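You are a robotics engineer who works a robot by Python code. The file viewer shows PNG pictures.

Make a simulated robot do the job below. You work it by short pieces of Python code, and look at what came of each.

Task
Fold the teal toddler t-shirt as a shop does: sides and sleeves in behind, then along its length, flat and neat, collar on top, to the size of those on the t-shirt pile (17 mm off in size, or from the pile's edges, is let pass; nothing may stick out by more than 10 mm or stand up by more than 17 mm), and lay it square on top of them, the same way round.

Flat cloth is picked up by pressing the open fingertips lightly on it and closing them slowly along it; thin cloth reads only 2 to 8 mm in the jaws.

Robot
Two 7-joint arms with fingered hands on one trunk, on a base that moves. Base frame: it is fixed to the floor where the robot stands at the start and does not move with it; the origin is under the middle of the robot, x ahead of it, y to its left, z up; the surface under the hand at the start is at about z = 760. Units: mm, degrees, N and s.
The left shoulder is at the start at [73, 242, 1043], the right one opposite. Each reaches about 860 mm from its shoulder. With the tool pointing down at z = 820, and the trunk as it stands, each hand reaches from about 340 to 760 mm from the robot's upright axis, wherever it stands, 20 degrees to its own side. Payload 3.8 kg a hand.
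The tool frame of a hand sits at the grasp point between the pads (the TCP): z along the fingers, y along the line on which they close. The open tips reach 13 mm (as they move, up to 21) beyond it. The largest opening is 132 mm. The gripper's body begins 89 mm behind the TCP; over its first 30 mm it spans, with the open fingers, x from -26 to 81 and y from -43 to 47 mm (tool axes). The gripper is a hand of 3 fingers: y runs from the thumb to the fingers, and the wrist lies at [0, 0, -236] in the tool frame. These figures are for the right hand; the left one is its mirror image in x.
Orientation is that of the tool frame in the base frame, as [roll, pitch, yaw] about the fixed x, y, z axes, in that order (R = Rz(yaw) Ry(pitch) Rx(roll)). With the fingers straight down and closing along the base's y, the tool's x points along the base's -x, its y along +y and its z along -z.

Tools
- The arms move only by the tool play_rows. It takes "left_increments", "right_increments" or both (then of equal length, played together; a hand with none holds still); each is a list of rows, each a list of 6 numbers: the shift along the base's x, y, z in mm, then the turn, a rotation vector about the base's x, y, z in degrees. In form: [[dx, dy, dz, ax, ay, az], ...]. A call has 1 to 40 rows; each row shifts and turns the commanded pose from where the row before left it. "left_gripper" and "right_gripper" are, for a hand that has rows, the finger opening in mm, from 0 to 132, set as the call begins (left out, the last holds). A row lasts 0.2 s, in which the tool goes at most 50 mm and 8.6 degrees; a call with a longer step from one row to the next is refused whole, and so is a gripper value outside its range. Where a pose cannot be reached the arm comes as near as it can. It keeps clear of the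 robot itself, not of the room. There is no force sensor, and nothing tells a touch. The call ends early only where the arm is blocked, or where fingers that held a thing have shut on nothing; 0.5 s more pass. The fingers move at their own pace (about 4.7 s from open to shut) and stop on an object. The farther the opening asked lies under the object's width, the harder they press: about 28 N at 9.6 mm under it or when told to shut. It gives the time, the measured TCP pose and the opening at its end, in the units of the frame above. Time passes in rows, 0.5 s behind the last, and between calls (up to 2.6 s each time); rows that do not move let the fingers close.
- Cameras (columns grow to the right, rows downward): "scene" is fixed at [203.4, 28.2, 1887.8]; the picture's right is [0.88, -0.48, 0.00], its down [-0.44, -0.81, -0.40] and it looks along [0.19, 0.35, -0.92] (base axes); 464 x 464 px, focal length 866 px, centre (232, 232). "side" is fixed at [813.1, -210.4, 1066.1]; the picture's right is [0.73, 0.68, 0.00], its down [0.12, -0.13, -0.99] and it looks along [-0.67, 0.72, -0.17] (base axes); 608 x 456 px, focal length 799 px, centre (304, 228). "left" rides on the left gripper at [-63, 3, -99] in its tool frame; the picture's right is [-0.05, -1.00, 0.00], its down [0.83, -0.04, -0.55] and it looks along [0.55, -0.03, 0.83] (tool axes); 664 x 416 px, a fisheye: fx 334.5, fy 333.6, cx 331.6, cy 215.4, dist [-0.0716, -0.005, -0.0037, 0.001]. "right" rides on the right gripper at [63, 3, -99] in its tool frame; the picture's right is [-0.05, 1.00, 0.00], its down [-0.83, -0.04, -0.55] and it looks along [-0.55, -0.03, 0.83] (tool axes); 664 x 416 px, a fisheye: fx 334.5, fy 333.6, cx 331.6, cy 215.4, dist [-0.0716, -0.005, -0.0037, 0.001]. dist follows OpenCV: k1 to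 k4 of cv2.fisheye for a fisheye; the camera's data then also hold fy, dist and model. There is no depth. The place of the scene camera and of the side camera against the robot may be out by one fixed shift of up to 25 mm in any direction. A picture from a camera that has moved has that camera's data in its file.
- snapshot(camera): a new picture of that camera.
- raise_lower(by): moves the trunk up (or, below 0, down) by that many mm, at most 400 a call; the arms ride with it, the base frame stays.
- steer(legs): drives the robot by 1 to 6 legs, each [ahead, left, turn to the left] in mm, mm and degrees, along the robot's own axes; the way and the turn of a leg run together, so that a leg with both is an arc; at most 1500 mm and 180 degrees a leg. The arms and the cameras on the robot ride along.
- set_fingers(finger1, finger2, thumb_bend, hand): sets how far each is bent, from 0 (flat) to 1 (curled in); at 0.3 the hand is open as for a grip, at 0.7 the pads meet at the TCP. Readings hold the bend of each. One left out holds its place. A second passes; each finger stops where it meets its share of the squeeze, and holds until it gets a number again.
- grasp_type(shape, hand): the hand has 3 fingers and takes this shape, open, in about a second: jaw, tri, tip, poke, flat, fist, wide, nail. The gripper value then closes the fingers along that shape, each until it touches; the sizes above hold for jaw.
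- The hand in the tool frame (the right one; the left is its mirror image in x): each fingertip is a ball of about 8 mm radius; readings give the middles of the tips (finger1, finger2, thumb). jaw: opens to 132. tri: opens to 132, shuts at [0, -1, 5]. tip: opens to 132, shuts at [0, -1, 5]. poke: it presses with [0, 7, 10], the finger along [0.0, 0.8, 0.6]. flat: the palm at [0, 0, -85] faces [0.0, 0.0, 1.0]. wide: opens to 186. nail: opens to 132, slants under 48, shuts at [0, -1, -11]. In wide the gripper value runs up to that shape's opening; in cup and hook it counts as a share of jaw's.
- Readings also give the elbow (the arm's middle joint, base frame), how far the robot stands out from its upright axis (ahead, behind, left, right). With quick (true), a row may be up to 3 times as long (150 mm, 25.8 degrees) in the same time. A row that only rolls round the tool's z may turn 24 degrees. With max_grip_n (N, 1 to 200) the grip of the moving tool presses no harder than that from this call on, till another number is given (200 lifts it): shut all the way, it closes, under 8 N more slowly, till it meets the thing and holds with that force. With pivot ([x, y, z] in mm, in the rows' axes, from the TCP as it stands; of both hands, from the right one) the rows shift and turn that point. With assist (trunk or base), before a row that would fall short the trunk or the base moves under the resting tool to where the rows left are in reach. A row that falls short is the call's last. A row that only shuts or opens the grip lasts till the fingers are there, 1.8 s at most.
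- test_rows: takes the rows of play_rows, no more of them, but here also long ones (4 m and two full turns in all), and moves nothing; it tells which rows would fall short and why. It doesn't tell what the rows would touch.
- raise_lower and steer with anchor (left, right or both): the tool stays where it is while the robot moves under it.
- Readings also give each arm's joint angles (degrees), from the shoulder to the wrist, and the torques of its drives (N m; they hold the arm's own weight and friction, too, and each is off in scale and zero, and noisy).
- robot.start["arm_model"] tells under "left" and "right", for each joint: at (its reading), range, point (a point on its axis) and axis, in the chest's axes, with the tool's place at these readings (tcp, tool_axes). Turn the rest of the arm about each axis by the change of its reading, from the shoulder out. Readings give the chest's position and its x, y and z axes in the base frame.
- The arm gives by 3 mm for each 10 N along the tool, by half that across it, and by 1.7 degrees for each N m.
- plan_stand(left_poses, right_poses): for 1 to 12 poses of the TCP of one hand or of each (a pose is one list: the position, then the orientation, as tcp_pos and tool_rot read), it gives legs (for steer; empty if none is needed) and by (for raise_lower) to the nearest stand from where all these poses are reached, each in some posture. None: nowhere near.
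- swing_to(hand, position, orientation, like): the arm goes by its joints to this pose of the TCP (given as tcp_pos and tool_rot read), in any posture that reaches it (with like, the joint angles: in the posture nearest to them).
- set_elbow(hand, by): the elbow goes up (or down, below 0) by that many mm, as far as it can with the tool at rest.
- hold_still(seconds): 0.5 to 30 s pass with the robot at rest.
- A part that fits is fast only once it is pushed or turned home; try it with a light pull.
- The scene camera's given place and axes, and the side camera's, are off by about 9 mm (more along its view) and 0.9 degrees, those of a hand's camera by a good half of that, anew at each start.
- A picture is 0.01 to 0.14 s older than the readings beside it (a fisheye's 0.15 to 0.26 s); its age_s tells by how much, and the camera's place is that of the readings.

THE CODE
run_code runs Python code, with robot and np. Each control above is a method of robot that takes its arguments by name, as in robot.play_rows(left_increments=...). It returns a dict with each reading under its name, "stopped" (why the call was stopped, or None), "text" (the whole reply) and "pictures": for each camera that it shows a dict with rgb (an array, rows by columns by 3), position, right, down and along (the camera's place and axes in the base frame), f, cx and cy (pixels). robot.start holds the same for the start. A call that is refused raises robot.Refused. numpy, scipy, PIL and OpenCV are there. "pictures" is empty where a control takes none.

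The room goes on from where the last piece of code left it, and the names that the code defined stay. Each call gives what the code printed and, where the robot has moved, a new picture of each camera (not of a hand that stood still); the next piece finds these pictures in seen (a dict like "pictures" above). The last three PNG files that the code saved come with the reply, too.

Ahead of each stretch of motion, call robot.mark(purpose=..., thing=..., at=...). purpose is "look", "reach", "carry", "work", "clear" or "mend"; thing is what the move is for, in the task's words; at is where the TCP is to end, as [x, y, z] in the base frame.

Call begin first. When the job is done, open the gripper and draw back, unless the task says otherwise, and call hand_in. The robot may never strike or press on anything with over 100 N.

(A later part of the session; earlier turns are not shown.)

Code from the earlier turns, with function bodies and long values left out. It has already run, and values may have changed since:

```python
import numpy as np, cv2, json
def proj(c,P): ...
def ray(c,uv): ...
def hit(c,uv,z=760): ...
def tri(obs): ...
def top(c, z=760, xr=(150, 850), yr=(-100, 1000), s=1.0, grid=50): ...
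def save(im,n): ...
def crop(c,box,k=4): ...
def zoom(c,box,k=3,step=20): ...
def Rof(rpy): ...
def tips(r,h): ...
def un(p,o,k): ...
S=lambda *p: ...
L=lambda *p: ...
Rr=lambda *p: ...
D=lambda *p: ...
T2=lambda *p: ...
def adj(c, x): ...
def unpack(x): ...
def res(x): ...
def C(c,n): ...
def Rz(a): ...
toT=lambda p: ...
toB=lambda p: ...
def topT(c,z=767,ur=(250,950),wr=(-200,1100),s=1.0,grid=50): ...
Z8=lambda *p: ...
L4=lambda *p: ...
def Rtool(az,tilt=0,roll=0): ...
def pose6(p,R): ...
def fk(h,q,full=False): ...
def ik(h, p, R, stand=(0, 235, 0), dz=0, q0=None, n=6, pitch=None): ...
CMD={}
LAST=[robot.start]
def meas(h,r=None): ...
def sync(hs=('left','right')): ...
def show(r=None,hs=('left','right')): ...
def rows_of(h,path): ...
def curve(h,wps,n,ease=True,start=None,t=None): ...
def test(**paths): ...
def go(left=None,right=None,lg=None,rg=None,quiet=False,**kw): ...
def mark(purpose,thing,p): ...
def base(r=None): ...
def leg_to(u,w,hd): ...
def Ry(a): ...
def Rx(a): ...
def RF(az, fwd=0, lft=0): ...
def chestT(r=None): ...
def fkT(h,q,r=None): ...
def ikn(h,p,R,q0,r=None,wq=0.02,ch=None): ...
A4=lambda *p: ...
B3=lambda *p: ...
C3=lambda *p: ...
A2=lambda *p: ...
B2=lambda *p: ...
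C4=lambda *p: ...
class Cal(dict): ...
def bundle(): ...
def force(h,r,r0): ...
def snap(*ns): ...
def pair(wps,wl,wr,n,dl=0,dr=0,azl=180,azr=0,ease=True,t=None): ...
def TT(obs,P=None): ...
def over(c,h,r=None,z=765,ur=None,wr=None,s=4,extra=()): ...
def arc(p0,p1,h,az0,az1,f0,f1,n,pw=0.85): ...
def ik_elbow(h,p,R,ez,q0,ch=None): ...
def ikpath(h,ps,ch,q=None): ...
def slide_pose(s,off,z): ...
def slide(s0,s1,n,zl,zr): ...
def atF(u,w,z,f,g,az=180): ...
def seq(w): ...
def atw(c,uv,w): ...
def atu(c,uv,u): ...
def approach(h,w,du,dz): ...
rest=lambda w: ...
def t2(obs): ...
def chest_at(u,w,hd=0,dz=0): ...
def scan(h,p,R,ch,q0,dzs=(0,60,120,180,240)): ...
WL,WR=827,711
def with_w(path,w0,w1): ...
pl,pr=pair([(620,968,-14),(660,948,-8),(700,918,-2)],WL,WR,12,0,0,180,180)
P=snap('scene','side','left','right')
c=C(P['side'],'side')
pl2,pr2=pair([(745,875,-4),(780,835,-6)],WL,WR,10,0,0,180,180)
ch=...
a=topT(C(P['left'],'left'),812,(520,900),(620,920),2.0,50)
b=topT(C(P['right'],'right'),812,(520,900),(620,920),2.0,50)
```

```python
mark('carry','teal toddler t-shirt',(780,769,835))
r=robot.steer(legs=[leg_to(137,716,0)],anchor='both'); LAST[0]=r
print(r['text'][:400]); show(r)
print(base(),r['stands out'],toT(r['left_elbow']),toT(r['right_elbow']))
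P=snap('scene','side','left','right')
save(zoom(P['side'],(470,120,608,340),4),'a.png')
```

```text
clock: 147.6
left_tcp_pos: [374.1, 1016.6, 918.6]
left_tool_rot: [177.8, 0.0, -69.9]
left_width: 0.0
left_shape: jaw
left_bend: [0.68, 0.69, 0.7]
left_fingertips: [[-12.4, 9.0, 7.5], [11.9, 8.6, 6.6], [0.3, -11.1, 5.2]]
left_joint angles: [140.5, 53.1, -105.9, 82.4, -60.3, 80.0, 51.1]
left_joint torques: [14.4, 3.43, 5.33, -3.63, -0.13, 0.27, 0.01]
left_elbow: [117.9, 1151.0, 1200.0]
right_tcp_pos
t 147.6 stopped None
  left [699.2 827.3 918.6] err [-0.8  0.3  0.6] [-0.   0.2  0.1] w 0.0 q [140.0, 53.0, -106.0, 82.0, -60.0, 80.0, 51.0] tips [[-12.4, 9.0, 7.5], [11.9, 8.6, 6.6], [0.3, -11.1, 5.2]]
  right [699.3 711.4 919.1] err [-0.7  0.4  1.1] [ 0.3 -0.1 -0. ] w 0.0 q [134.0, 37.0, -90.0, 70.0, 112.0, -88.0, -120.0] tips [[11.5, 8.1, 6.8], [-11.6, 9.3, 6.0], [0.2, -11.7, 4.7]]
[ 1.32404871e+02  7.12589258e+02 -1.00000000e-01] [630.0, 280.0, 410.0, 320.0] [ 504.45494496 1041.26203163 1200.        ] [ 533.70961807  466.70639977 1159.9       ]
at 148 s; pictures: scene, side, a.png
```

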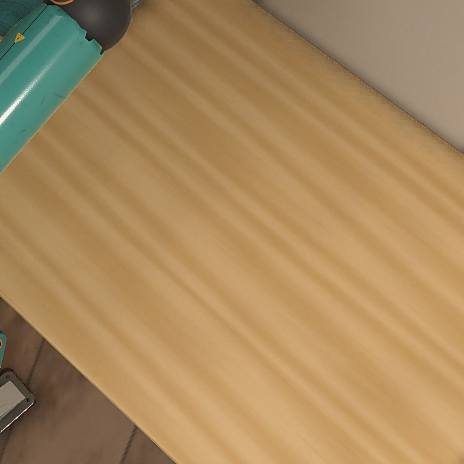

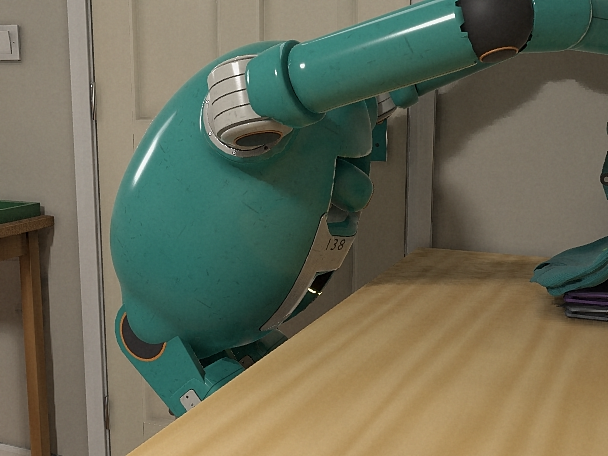

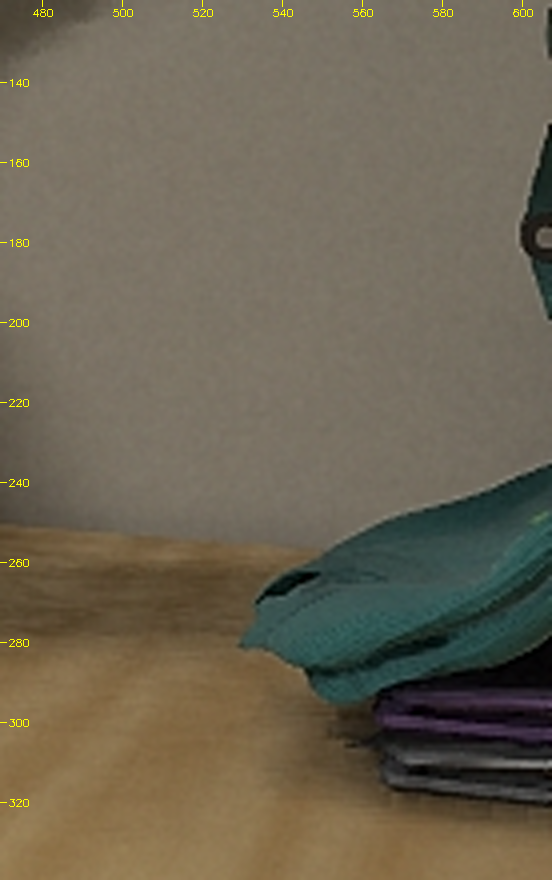

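```python
sync()
pl2,pr2=pair([(740,876,-3),(770,840,-4)],WL,WR,10,0,0,180,180)
t=test(left=pl2,right=pr2)
if 'fall short' not in t['text']:
    r=go(pl2,pr2)
    P=snap('scene','side','left','right')
    a=topT(C(P['left'],'left'),805,(520,900),(620,920),2.0,50);b=topT(C(P['right'],'right'),805,(520,900),(620,920),2.0,50)
    save(np.hstack([a,b]),'b.png')
    save(zoom(P['side'],(500,220,608,340),6),'a.png')
```

```text
every row is in reach
left fingertips at the last pose, as now bent (base frame): [[428.0, 1049.0, 833.0], [436.0, 1026.0, 833.0], [451.0, 1044.0, 834.0]]
right fingertips at the last pose, as now bent (base frame): [[476.0, 917.0, 833.0], [467.0, 940.0, 834.0], [490.0, 935.0, 834.0]]
t 150.2 stopped None
  left [770.3 826.8 839.7] err [ 0.3 -0.2 -0.3] [0.  0.  0.1] w 0.0 q [129.0, 41.0, -105.0, 57.0, -61.0, 80.0, 38.0] tips [[-12.4, 9.0, 7.5], [11.9, 8.6, 6.6], [0.3, -11.1, 5.2]]
  right [770.9 710.7 840. ] err [ 0.9 -0.3  0. ] [ 0.1  0.1 -0.1] w 0.0 q [125.0, 21.0, -90.0, 35.0, 108.0, -89.0, -140.0] tips [[11.5, 8.1, 6.8], [-11.6, 9.3, 6.0], [0.2, -11.7, 4.7]]
at 150 s; pictures: scene, right, left, side, b.png, a.png
```

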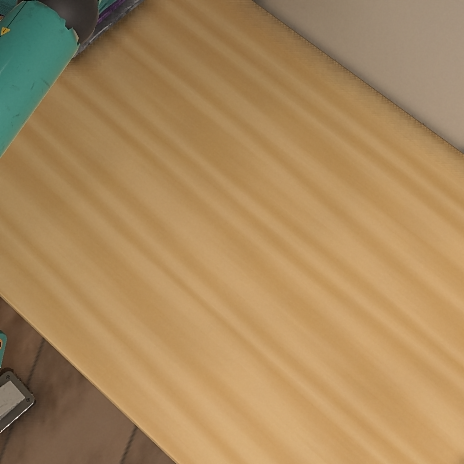

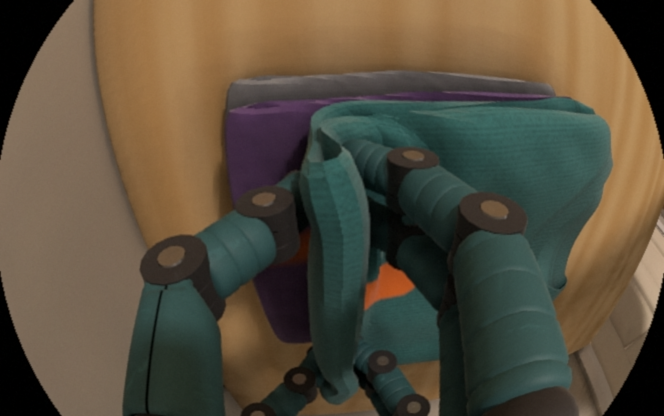

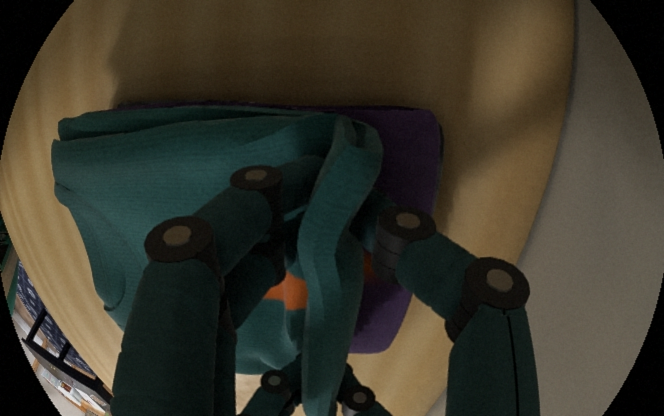

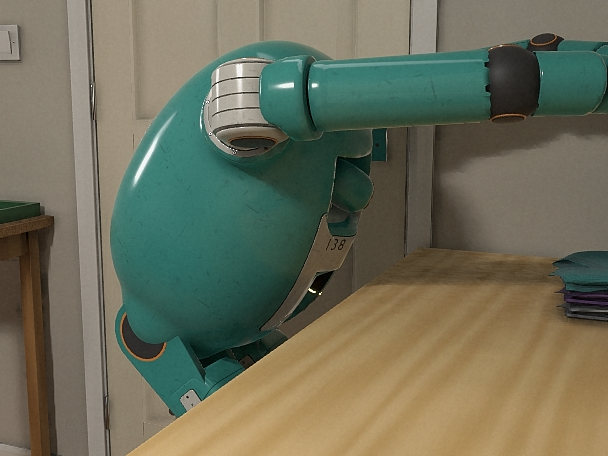

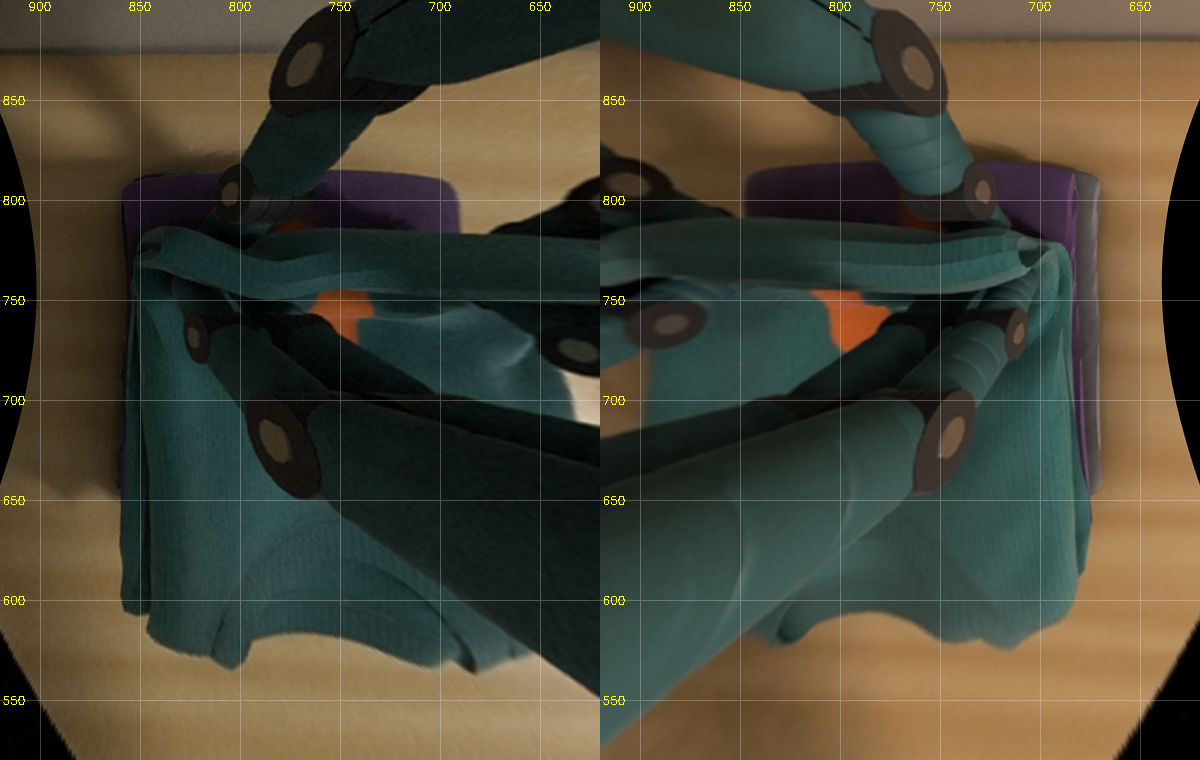

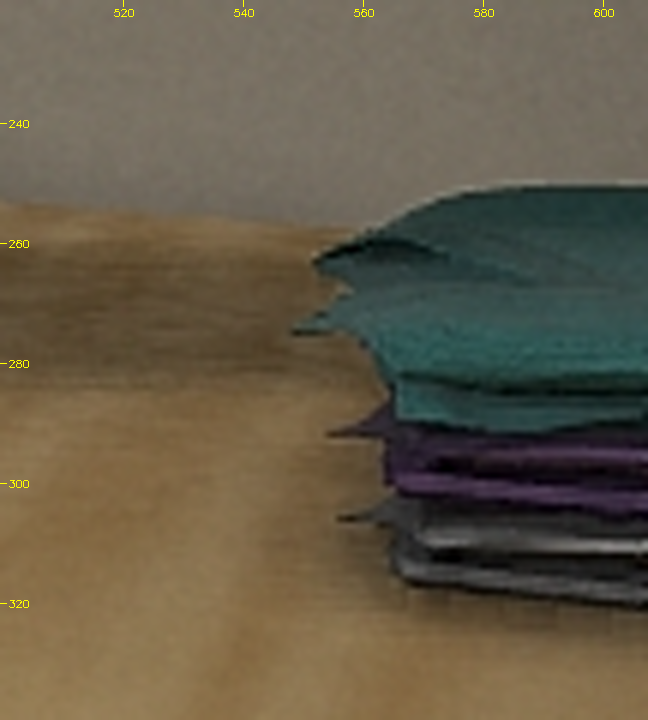

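```python
pl3,pr3=pair([(781,835,-3)],WL,WR,4,0,-1,180,180)
t=test(left=pl3,right=pr3)
if 'fall short' not in t['text']:
    r=go(pl3,pr3)
    P=snap('scene','side','left','right')
    a=topT(C(P['left'],'left'),805,(520,900),(620,920),2.0,50);b=topT(C(P['right'],'right'),805,(520,900),(620,920),2.0,50)
    save(np.hstack([a,b]),'b.png')
    save(zoom(P['side'],(500,220,608,340),6),'a.png')
```

```text
every row is in reach
left fingertips at the last pose, as now bent (base frame): [[439.0, 1053.0, 828.0], [447.0, 1030.0, 828.0], [462.0, 1048.0, 829.0]]
right fingertips at the last pose, as now bent (base frame): [[487.0, 921.0, 827.0], [478.0, 943.0, 828.0], [501.0, 939.0, 828.0]]
t 151.4 stopped None
  left [781.5 826.7 835.2] err [ 0.5 -0.3  0.2] [-0.1  0.2  0.1] w 0.0 q [128.0, 39.0, -105.0, 53.0, -61.0, 80.0, 36.0] tips [[-12.4, 9.0, 7.5], [11.9, 8.6, 6.6], [0.3, -11.1, 5.2]]
  right [781.2 710.8 833.9] err [ 0.2 -0.2 -0.1] [-0.2  0.3 -0. ] w 0.0 q [124.0, 17.0, -90.0, 28.0, 107.0, -90.0, -144.0] tips [[11.5, 8.1, 6.8], [-11.6, 9.3, 6.0], [0.2, -11.7, 4.7]]
at 152 s; pictures: scene, right, left, side, b.png, a.png
```

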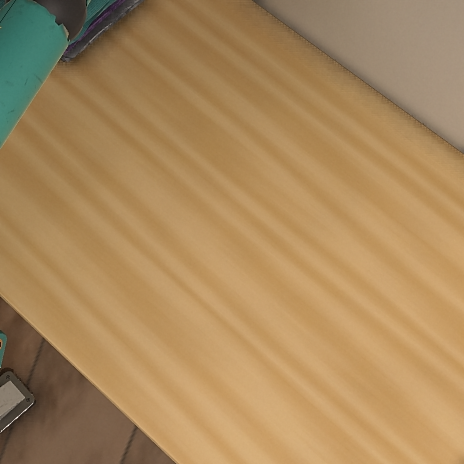

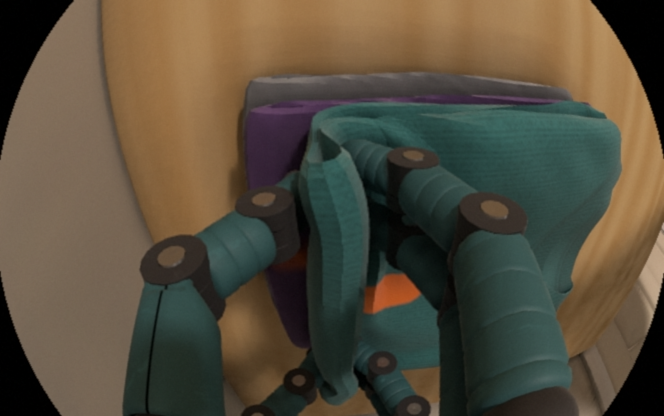

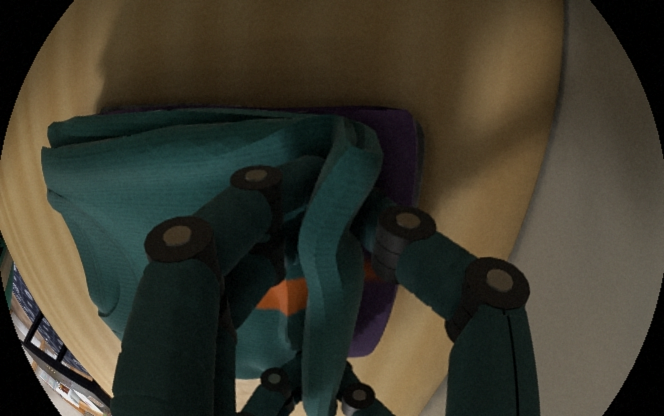

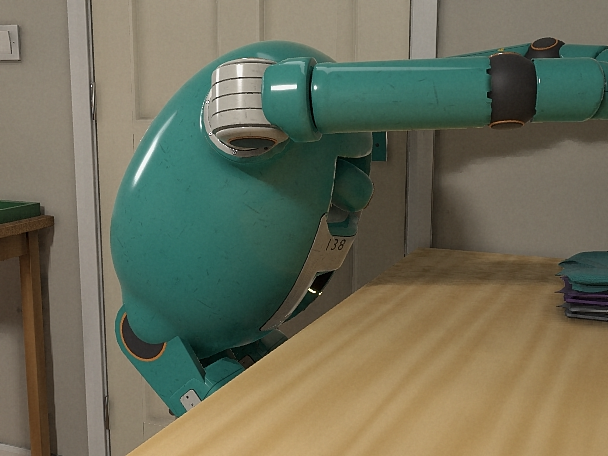

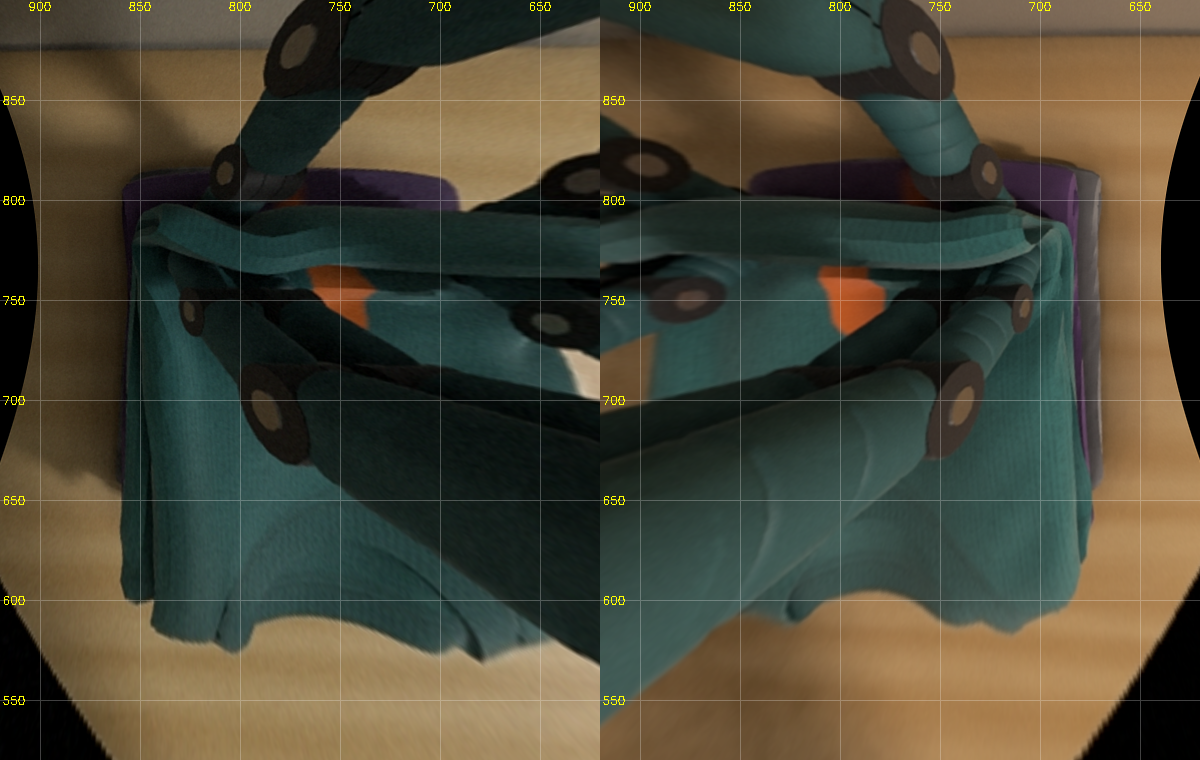

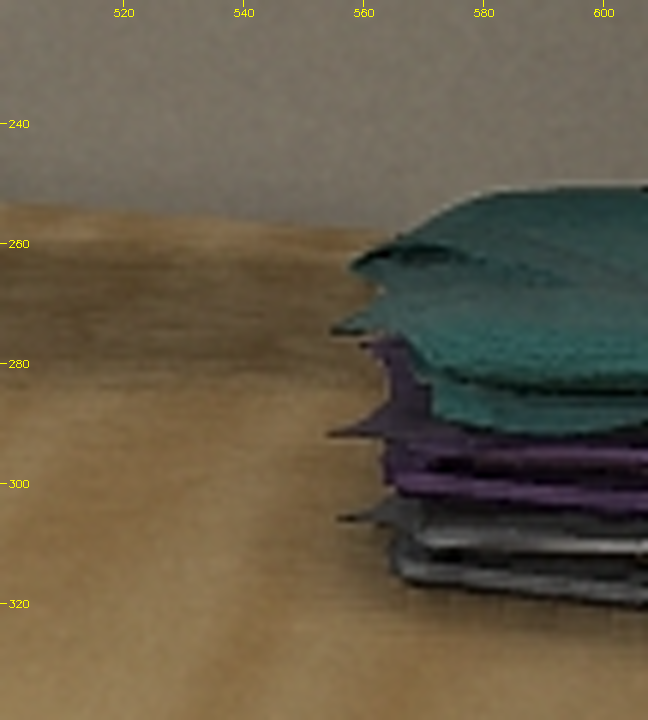

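```python
mark('clear','teal toddler t-shirt',(807,769,843))
pl4,pr4=pair([(807,843,3)],WL,WR,10,0,-1,180,180,ease=False)
pl4=[CMD['left']]*1+pl4; pr4=[CMD['right']]*1+pr4
t=test(left=pl4,right=pr4)
if 'fall short' not in t['text']:
    r=go(pl4,pr4,54,54)
    P=snap('scene','side','left','right')
    a=topT(C(P['left'],'left'),812,(520,900),(620,920),2.0,50);b=topT(C(P['right'],'right'),812,(520,900),(620,920),2.0,50)
    save(np.hstack([a,b]),'b.png')
    save(zoom(P['side'],(500,220,608,340),6),'a.png')
```

```text
every row is in reach
left fingertips at the last pose, as now bent (base frame): [[463.0, 1062.0, 835.0], [472.0, 1039.0, 835.0], [486.0, 1057.0, 838.0]]
right fingertips at the last pose, as now bent (base frame): [[512.0, 930.0, 834.0], [502.0, 953.0, 835.0], [525.0, 948.0, 837.0]]
t 154.9 stopped None
  left [807.  827.2 842.8] err [-0.   0.2 -0.2] [0.1 0.4 0.1] w 54.9 q [128.0, 39.0, -106.0, 52.0, -64.0, 76.0, 36.0] tips [[-11.7, 34.5, 5.6], [12.5, 34.5, 5.1], [0.4, -35.9, 4.2]]
  right [807.4 710.9 841.4] err [ 0.4 -0.1 -0.6] [-0.   0.4  0.1] w 53.8 q [125.0, 17.0, -90.0, 26.0, 104.0, -85.0, -145.0] tips [[11.6, 35.3, 5.7], [-11.7, 35.4, 4.7], [0.1, -35.3, 4.1]]
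at 155 s; pictures: scene, right, left, side, b.png, a.png
```

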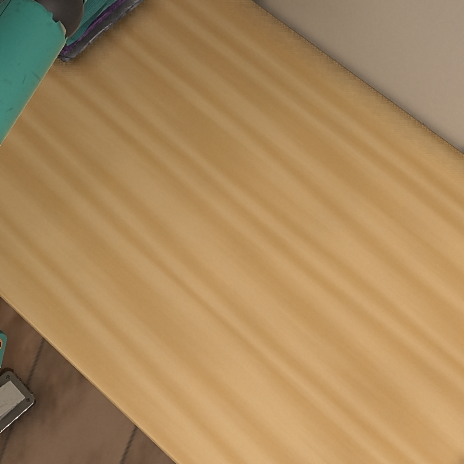

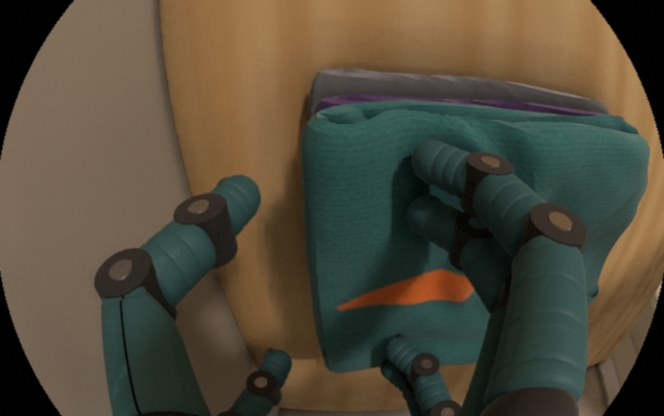

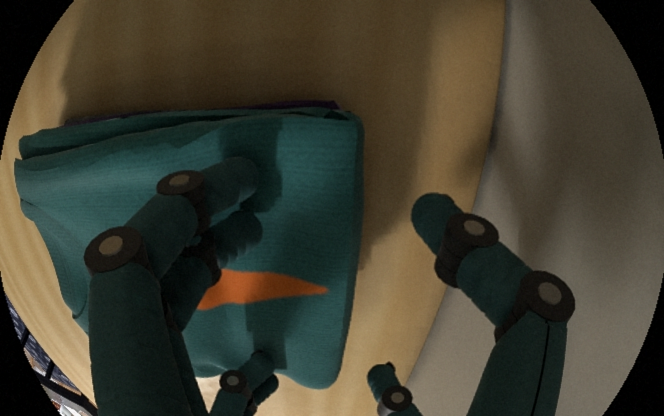

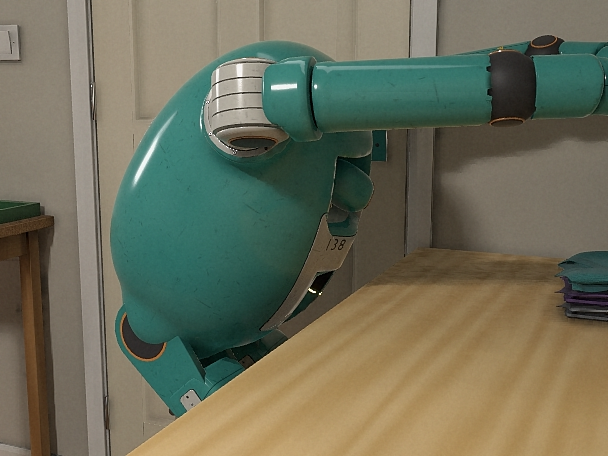

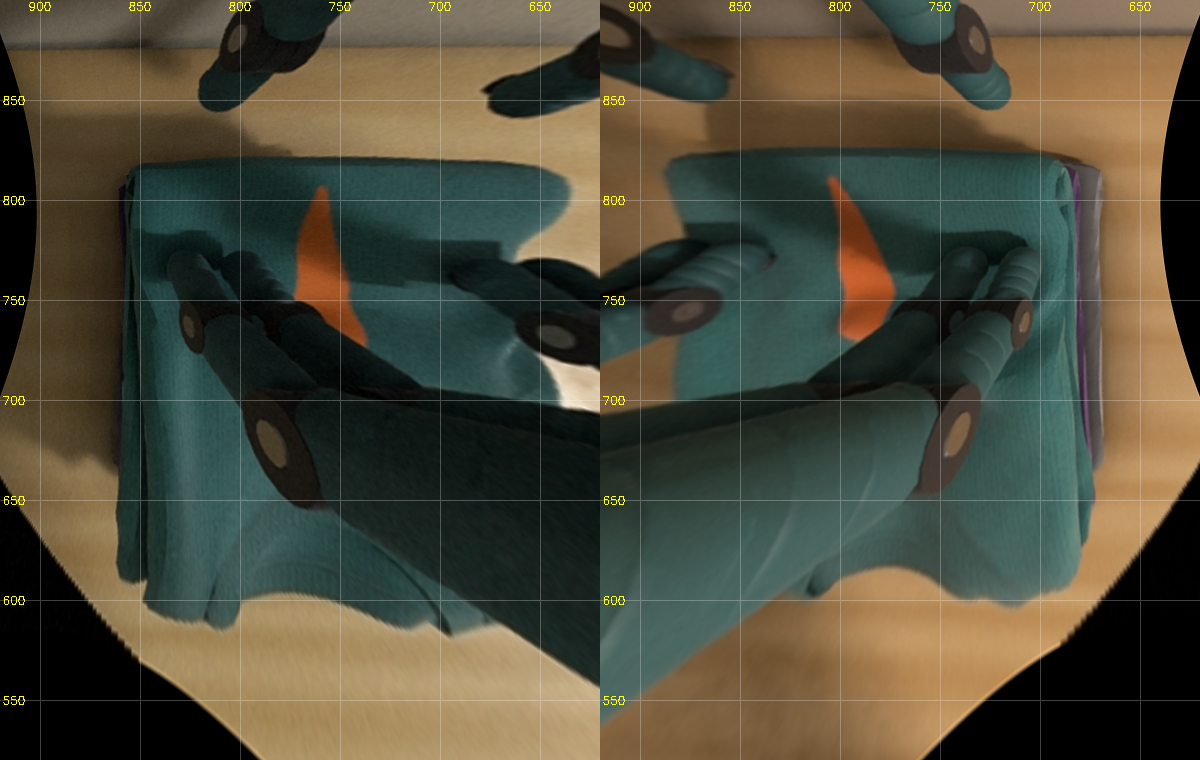

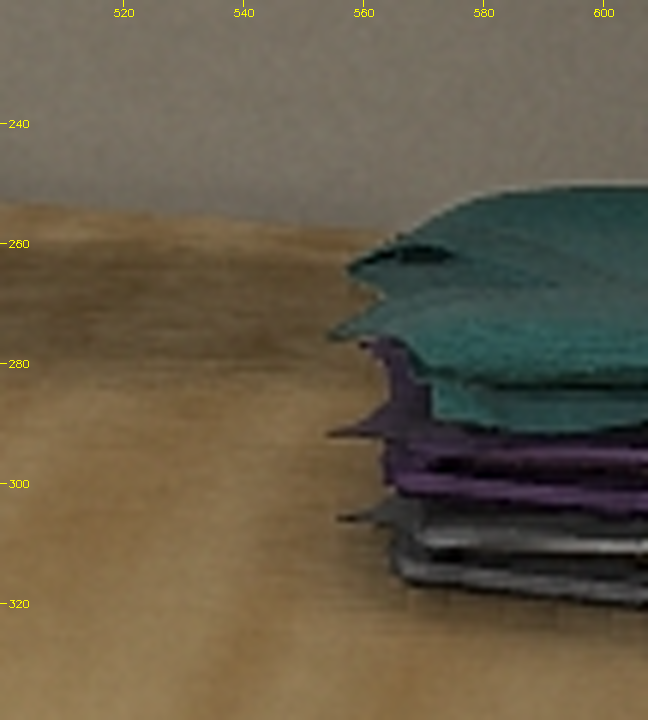

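```python
save(np.vstack([zoom(P['left'],(0,80,400,416),2),zoom(P['right'],(264,60,664,396),2)]),'a.png')
print(TT({'left':(329,290),'right':(338,308)},P))
P_rel=P
```

```text
(array([808.1, 780.1, 832.4]), array([3.3, 3. ]))
at 155 s; pictures: a.png
```

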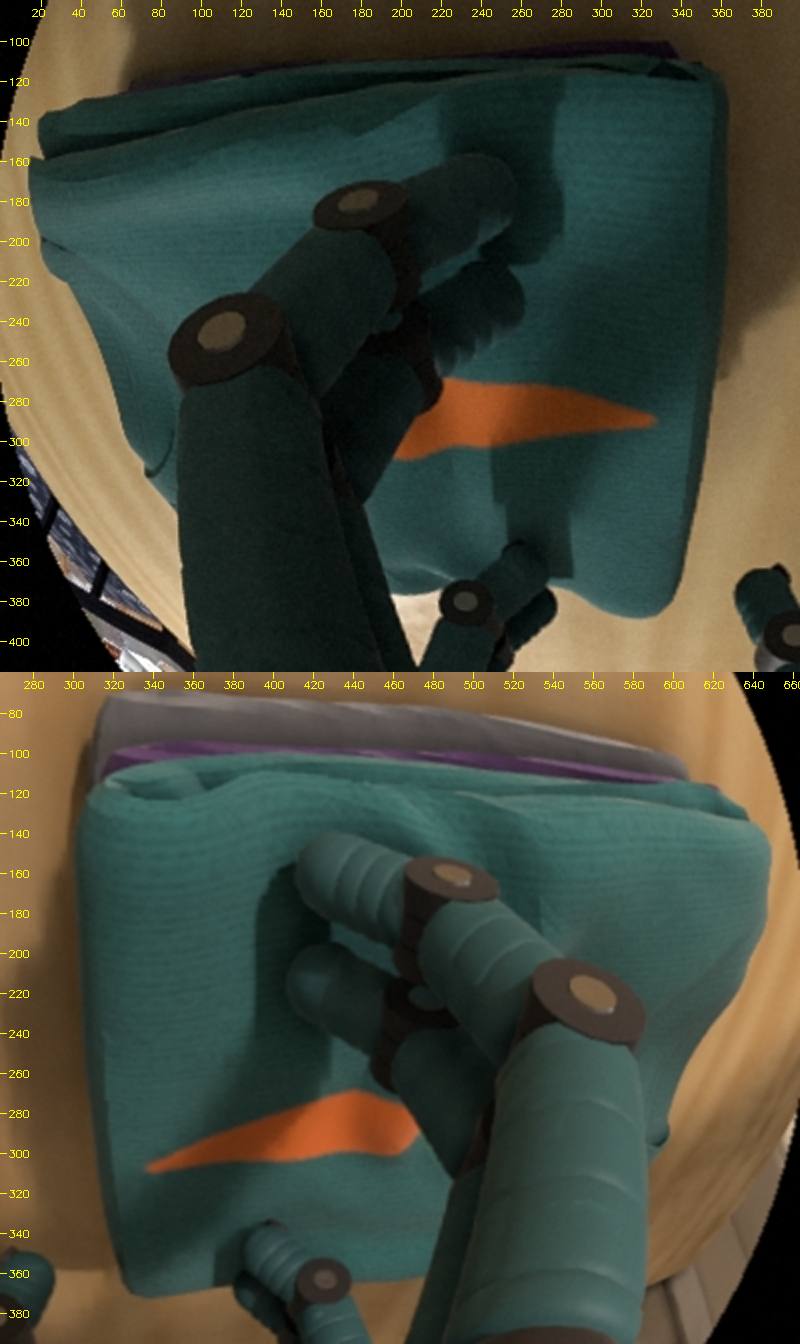

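```python
mark('clear','teal toddler t-shirt',(770,769,905))
pl5=curve('left',[((806,828,862),RF(180,3)),((770,838,905),RF(180,2))],7)
pr5=curve('right',[((806,710,861),RF(180,3)),((770,700,905),RF(180,2))],7)
t=test(left=pl5,right=pr5)
if 'fall short' not in t['text']:
    r=go(pl5,pr5)
    P=snap('scene','side','left','right')
    a=topT(C(P['left'],'left'),825,(560,860),(640,900),2.4,50);b=topT(C(P['right'],'right'),825,(560,860),(640,900),2.4,50)
    save(np.hstack([a,b]),'b.png')
    save(zoom(P['side'],(500,220,608,340),6),'a.png')
    print(toT(r['left_elbow']))
```

```text
every row is in reach
left fingertips at the last pose, as now bent (base frame): [[400.0, 1051.0, 898.0], [408.0, 1028.0, 898.0], [471.0, 1064.0, 902.0]]
right fingertips at the last pose, as now bent (base frame): [[455.0, 898.0, 898.0], [447.0, 921.0, 898.0], [517.0, 934.0, 902.0]]
t 156.8 stopped None
  left [769.8 838.3 904.8] err [-0.2  0.3 -0.2] [0.1 0.1 0.1] w 54.9 q [135.0, 47.0, -105.0, 66.0, -64.0, 80.0, 42.0] tips [[-11.7, 34.5, 5.6], [12.5, 34.5, 5.1], [0.4, -35.9, 4.2]]
  right [770.  699.8 904.8] err [-0.  -0.2 -0.2] [ 0.1 -0.   0. ] w 53.8 q [131.0, 30.0, -91.0, 51.0, 108.0, -87.0, -133.0] tips [[11.6, 35.3, 5.7], [-11.7, 35.4, 4.7], [0.1, -35.3, 4.1]]
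[ 523.51620152 1014.10492393 1173.        ]
at 157 s; pictures: scene, right, left, side, b.png, a.png
```

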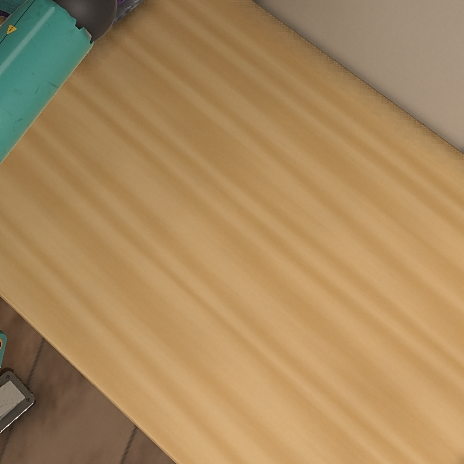

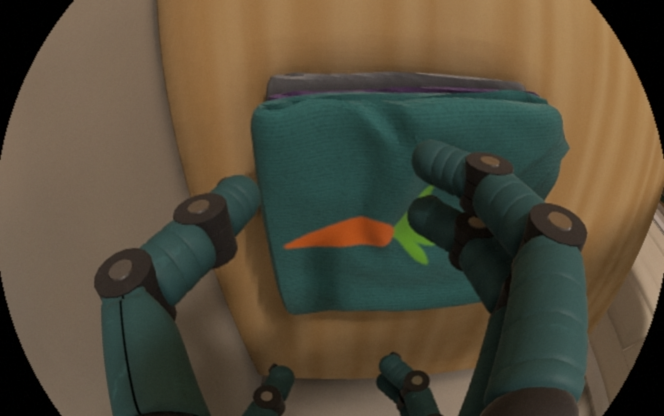

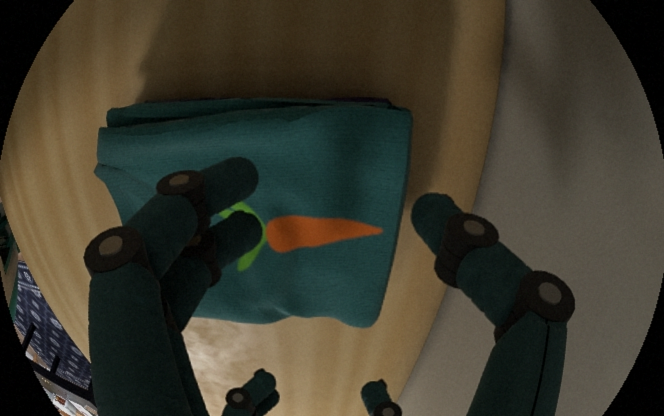

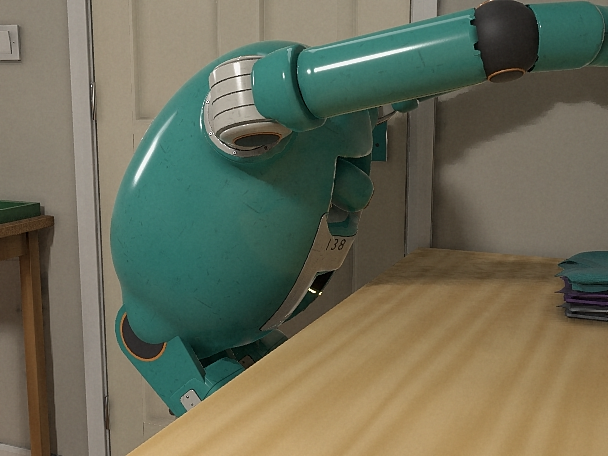

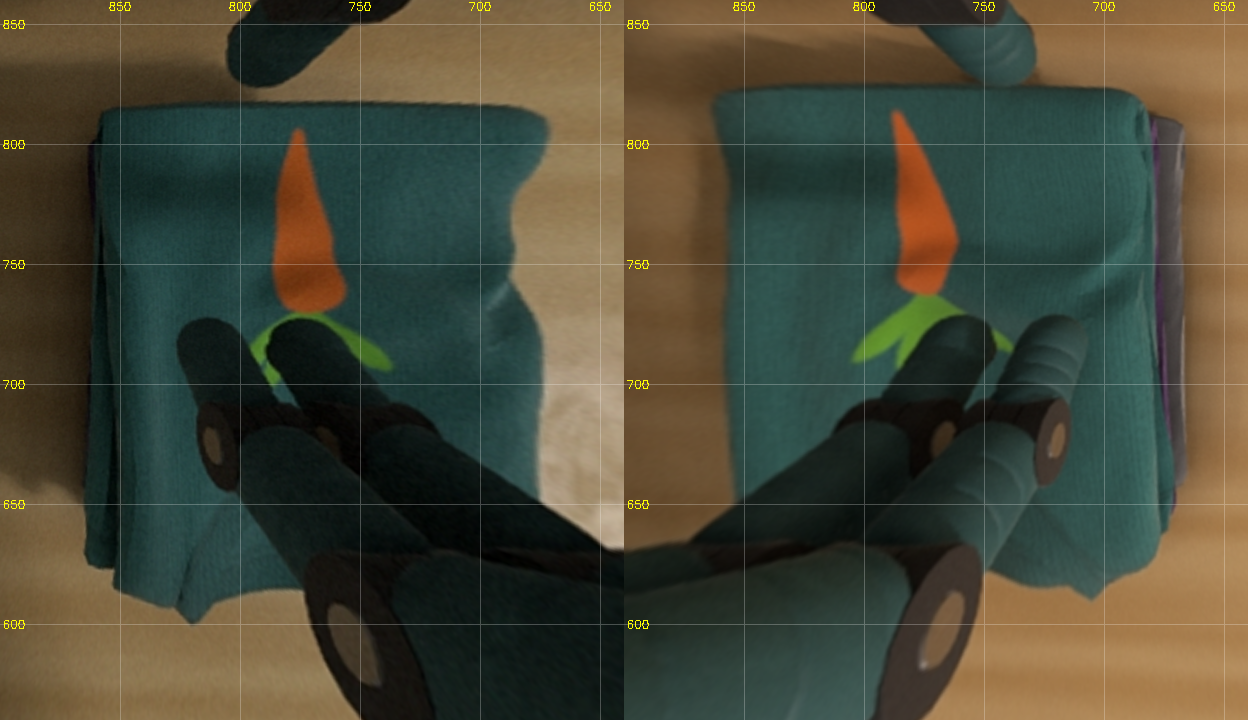

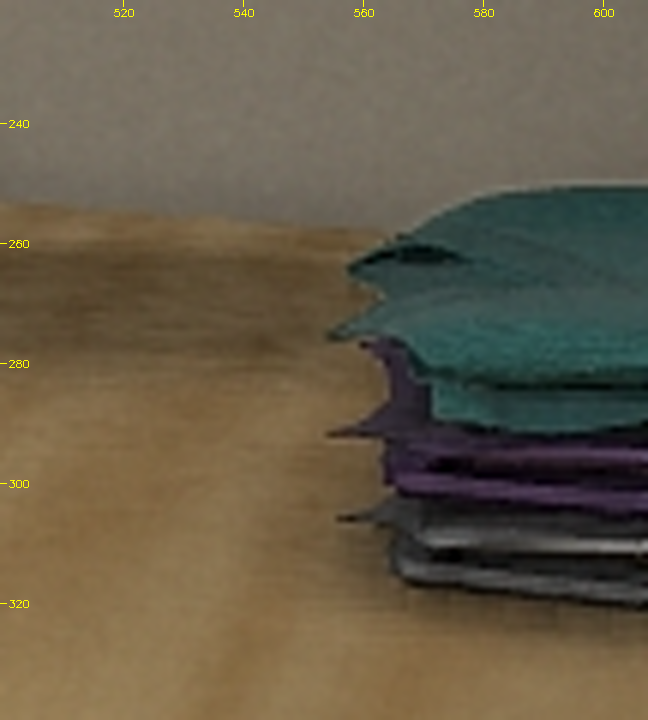

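```python
def enh(im,g=1.0):
    x=im.astype(float); x=x/np.percentile(x,99.5); return (np.clip(x,0,1)**g*255).astype(np.uint8)
L=dict(P['left']);R_=dict(P['right']); L['rgb']=enh(L['rgb'],0.75);R_['rgb']=enh(R_['rgb'],0.9)
save(zoom(L,(80,80,430,340),3),'a.png'); save(zoom(R_,(240,60,590,320),3),'b.png')
print(toT(C(P['left'],'left')['position']),toT(C(P['right'],'right')['position']))
P_up=P
```

```text
[ 763.27680013  901.67101437 1000.95400042] [ 764.36102877  638.65985481 1005.44457776]
at 157 s; pictures: a.png, b.png
```

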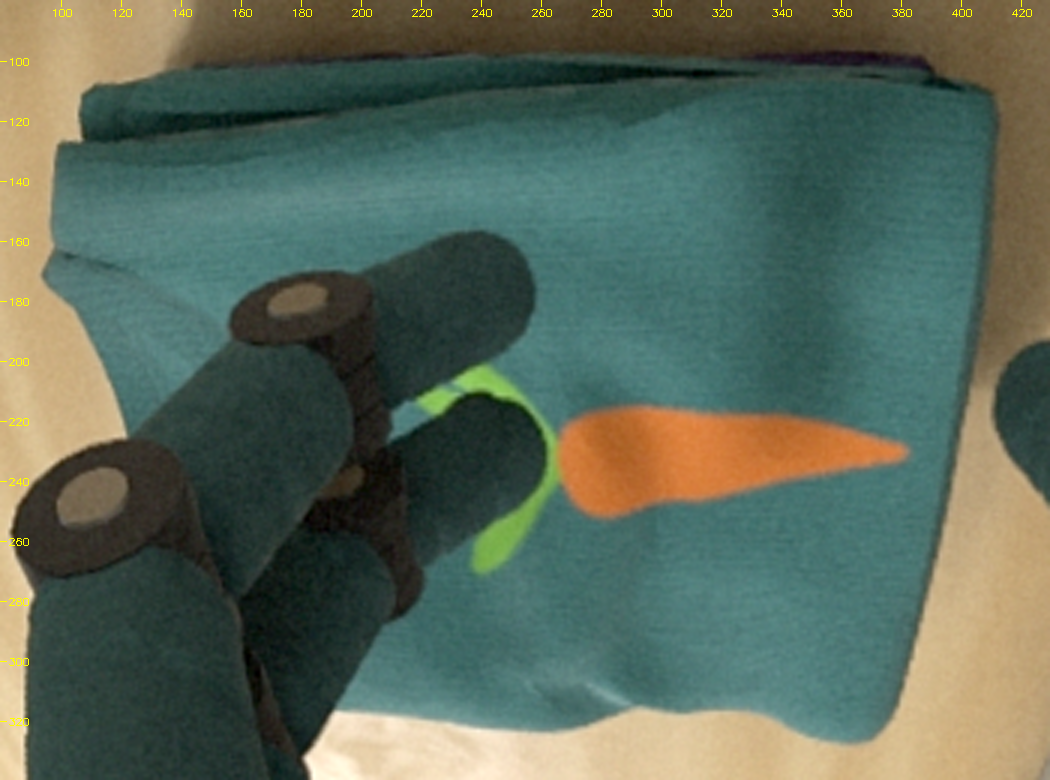

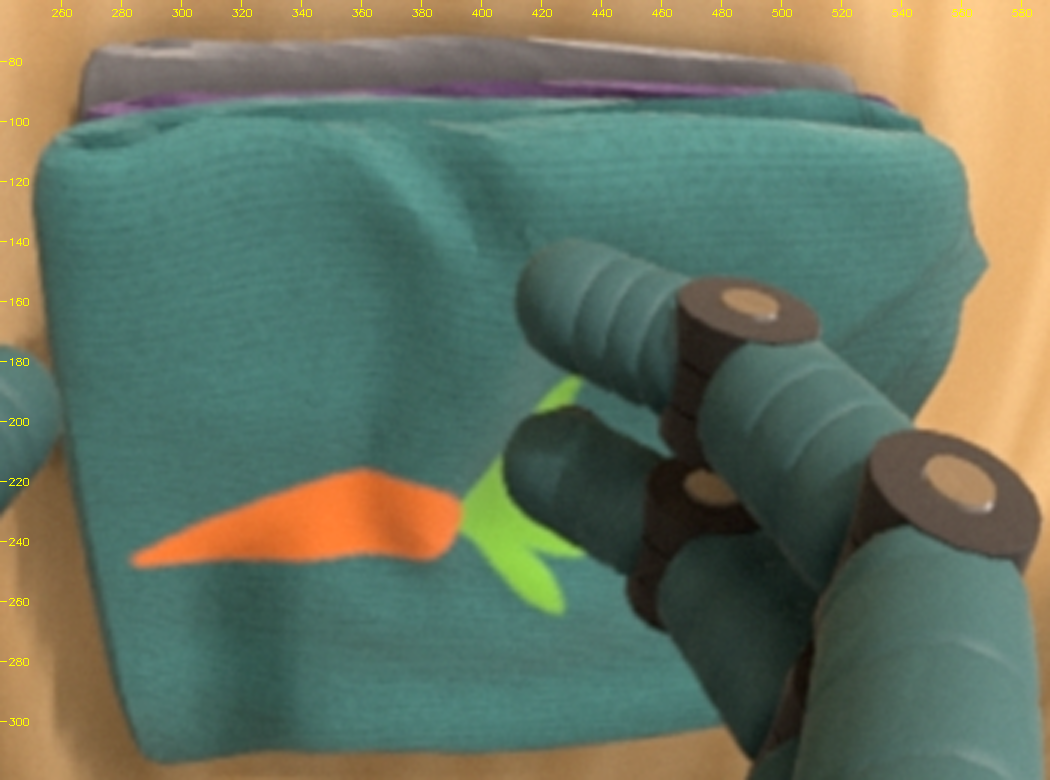

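```python
print('tip',TT({'left':(382,230),'right':(283,247)},P))
print('base',TT({'left':(265,229),'right':(394,232)},P))
print('leafR',TT({'left':(239,271),'right':(432,185)},P))
cl=C(P['left'],'left');cr=C(P['right'],'right')
print('right edge silhouette from left cam')
for uv in [(200,316),(230,320),(260,323),(290,315),(320,316),(345,323),(365,327)]:
    print(uv,atw(cl,uv,686),atw(cl,uv,692))
print('left edge silhouette from right cam')
for uv in [(290,313),(320,311),(360,309),(400,309),(440,305),(478,301)]:
    print(uv,atw(cr,uv,852),atw(cr,uv,846))
print('right edge top layer from right cam')
for uv in [(255,110),(280,110),(320,99),(360,100),(400,103),(440,97),(480,98),(520,101),(550,106)]:
    print(uv,toT(hit(cr,uv,825)).round(1),toT(hit(cr,uv,835)).round(1))
print('left edge top layer from left cam')
for uv in [(100,127),(150,124),(200,117),(250,109),(300,106),(350,106),(405,108)]:
    print(uv,toT(hit(cl,uv,820)).round(1),toT(hit(cl,uv,830)).round(1))
print('fold apex')
for uv in [(411,120),(406,180),(398,230),(385,290)]: print('L',toT(hit(cl,uv,822)).round(1))
for uv in [(251,125),(256,180),(265,230),(278,285)]: print('R',toT(hit(cr,uv,822)).round(1))
print('tips',toT(hit(cl,(94,171),825)).round(1),toT(hit(cr,(569,148),825)).round(1))
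print('grey/purple', [toT(hit(cr,uv,z)).round(1) for uv,z in [((268,97),795),((272,76),770),((538,95),795),((522,85),770)]],[toT(hit(cl,uv,795)).round(1) for uv in [(388,98),(145,101)]])
```

```text
tip (array([808.5, 780.5, 832.1]), array([5.9, 5.5]))
base (array([733.2, 775.2, 824.6]), array([5.3, 5.1]))
leafR (array([710.9, 738.1, 826. ]), array([4.8, 5.6]))
right edge silhouette from left cam
(200, 316) [664.8 686.  831.7] [667.5 692.  836.4]
(230, 320) [692.5 686.  832.8] [694.4 692.  837.4]
(260, 323) [718.3 686.  833.6] [719.6 692.  838.2]
(290, 315) [742.5 686.  823.3] [743.1 692.  828.2]
(320, 316) [767.4 686.  823.5] [767.3 692.  828.5]
(345, 323) [787.8 686.  831. ] [787.1 692.  835.8]
(365, 327) [803.9 686.  835.6] [802.8 692.  840.2]
left edge silhouette from right cam
(290, 313) [816.7 852.  833.1] [815.2 846.  837.9]
(320, 311) [791.9 852.  830. ] [791.2 846.  834.9]
(360, 309) [759.  852.  827.6] [759.2 846.  832.6]
(400, 309) [725.8 852.  828.7] [726.8 846.  833.7]
(440, 305) [690.6 852.  826.6] [692.7 846.  831.6]
(478, 301) [654.2 852.  825.5] [657.3 846.  830.5]
right edge top layer from right cam
(255, 110) [819.3 686.7 825. ] [816.2 684.  835. ]
(280, 110) [804.5 687.9 825. ] [802.3 685.2 835. ]
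(320, 99) [781.5 682.7 825. ] [780.5 680.2 835. ]
(360, 100) [759.5 683.8 825. ] [759.8 681.3 835. ]
(400, 103) [737.2 685.3 825. ] [738.7 682.8 835. ]
(440, 97) [714.  680.7 825. ] [716.8 678.3 835. ]
(480, 98) [688.9 679.2 825. ] [693.1 676.9 835. ]
(520, 101) [660.3 677.7 825. ] [666.1 675.6 835. ]
(550, 106) [635.2 677.5 825. ] [642.4 675.4 835. ]
left edge top layer from left cam
(100, 127) [612.1 851.7 820. ] [620.5 854.5 830. ]
(150, 124) [656.8 849.  820. ] [662.7 851.9 830. ]
(200, 117) [693.  850.7 820. ] [696.8 853.5 830. ]
(250, 109) [724.1 854.1 820. ] [726.2 856.7 830. ]
(300, 106) [752.5 855.6 820. ] [753.1 858.1 830. ]
(350, 106) [780.1 856.4 820. ] [779.2 858.9 830. ]
(405, 108) [811.5 857.5 820. ] [808.9 860.  830. ]
fold apex
L [815.4 851.1 822. ]
L [817.7 812.2 822. ]
L [818.2 774.2 822. ]
L [817.6 716.1 822. ]
R [823.9 696.8 822. ]
R [826.1 734.3 822. ]
R [826.3 774.2 822. ]
R [825.1 829.7 822. ]
tips [600.8 820.7 825. ] [610.2 705.4 825. ]
grey/purple [array([818.4, 686.3, 795. ]), array([820.3, 675.9, 770. ]), array([627. , 677.2, 795. ]), array([628.2, 675.8, 770. ])] [array([806.3, 857.2, 795. ]), array([640.1, 859.6, 795. ])]
at 157 s; pictures: none, as the robot has not moved
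```

```python
mark('work','teal toddler t-shirt',(753,769,829))
r0=LAST[0]
pl6=curve('left',[((754,836,868),RF(180,0)),((753,836,848),RF(180,0)),((753,836,831),RF(180,0))],11)
pr6=curve('right',[((753,702,867),RF(180,0)),((752,702,846),RF(180,0)),((752,702,828),RF(180,0))],11)
t=test(left=pl6,right=pr6)
if 'fall short' not in t['text']:
    r=go(pl6,pr6,89,89)
    print(force('left',r,r0)[0].round(1),force('right',r,r0)[0].round(1))
    P=snap('scene','side','left','right')
    save(zoom(P['side'],(500,220,608,340),6),'a.png')
```

```text
every row is in reach
left fingertips at the last pose, as now bent (base frame): [[385.0, 1043.0, 825.0], [393.0, 1020.0, 825.0], [456.0, 1056.0, 826.0]]
right fingertips at the last pose, as now bent (base frame): [[437.0, 894.0, 823.0], [429.0, 916.0, 823.0], [500.0, 929.0, 824.0]]
t 159.5 stopped None
  left [753.1 836.4 831. ] err [ 0.1  0.4 -0. ] [ 0.  -0.1  0.2] w 85.5 q [130.0, 47.0, -108.0, 71.0, -65.0, 72.0, 45.0] tips [[-12.4, 52.6, 5.1], [11.7, 51.8, 5.3], [-0.6, -53.3, 4.6]]
  right [752.3 702.2 828.1] err [0.3 0.2 0.1] [ 0.2 -0.2  0.2] w 85.7 q [125.0, 30.0, -93.0, 58.0, 106.0, -80.0, -129.0] tips [[11.9, 51.3, 5.0], [-12.3, 51.8, 4.6], [-0.3, -53.3, 4.1]]
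[ 0.3 -0.5  0.1] [ 0.5 -0.4  1.7]
at 160 s; pictures: scene, right, left, side, a.png
```

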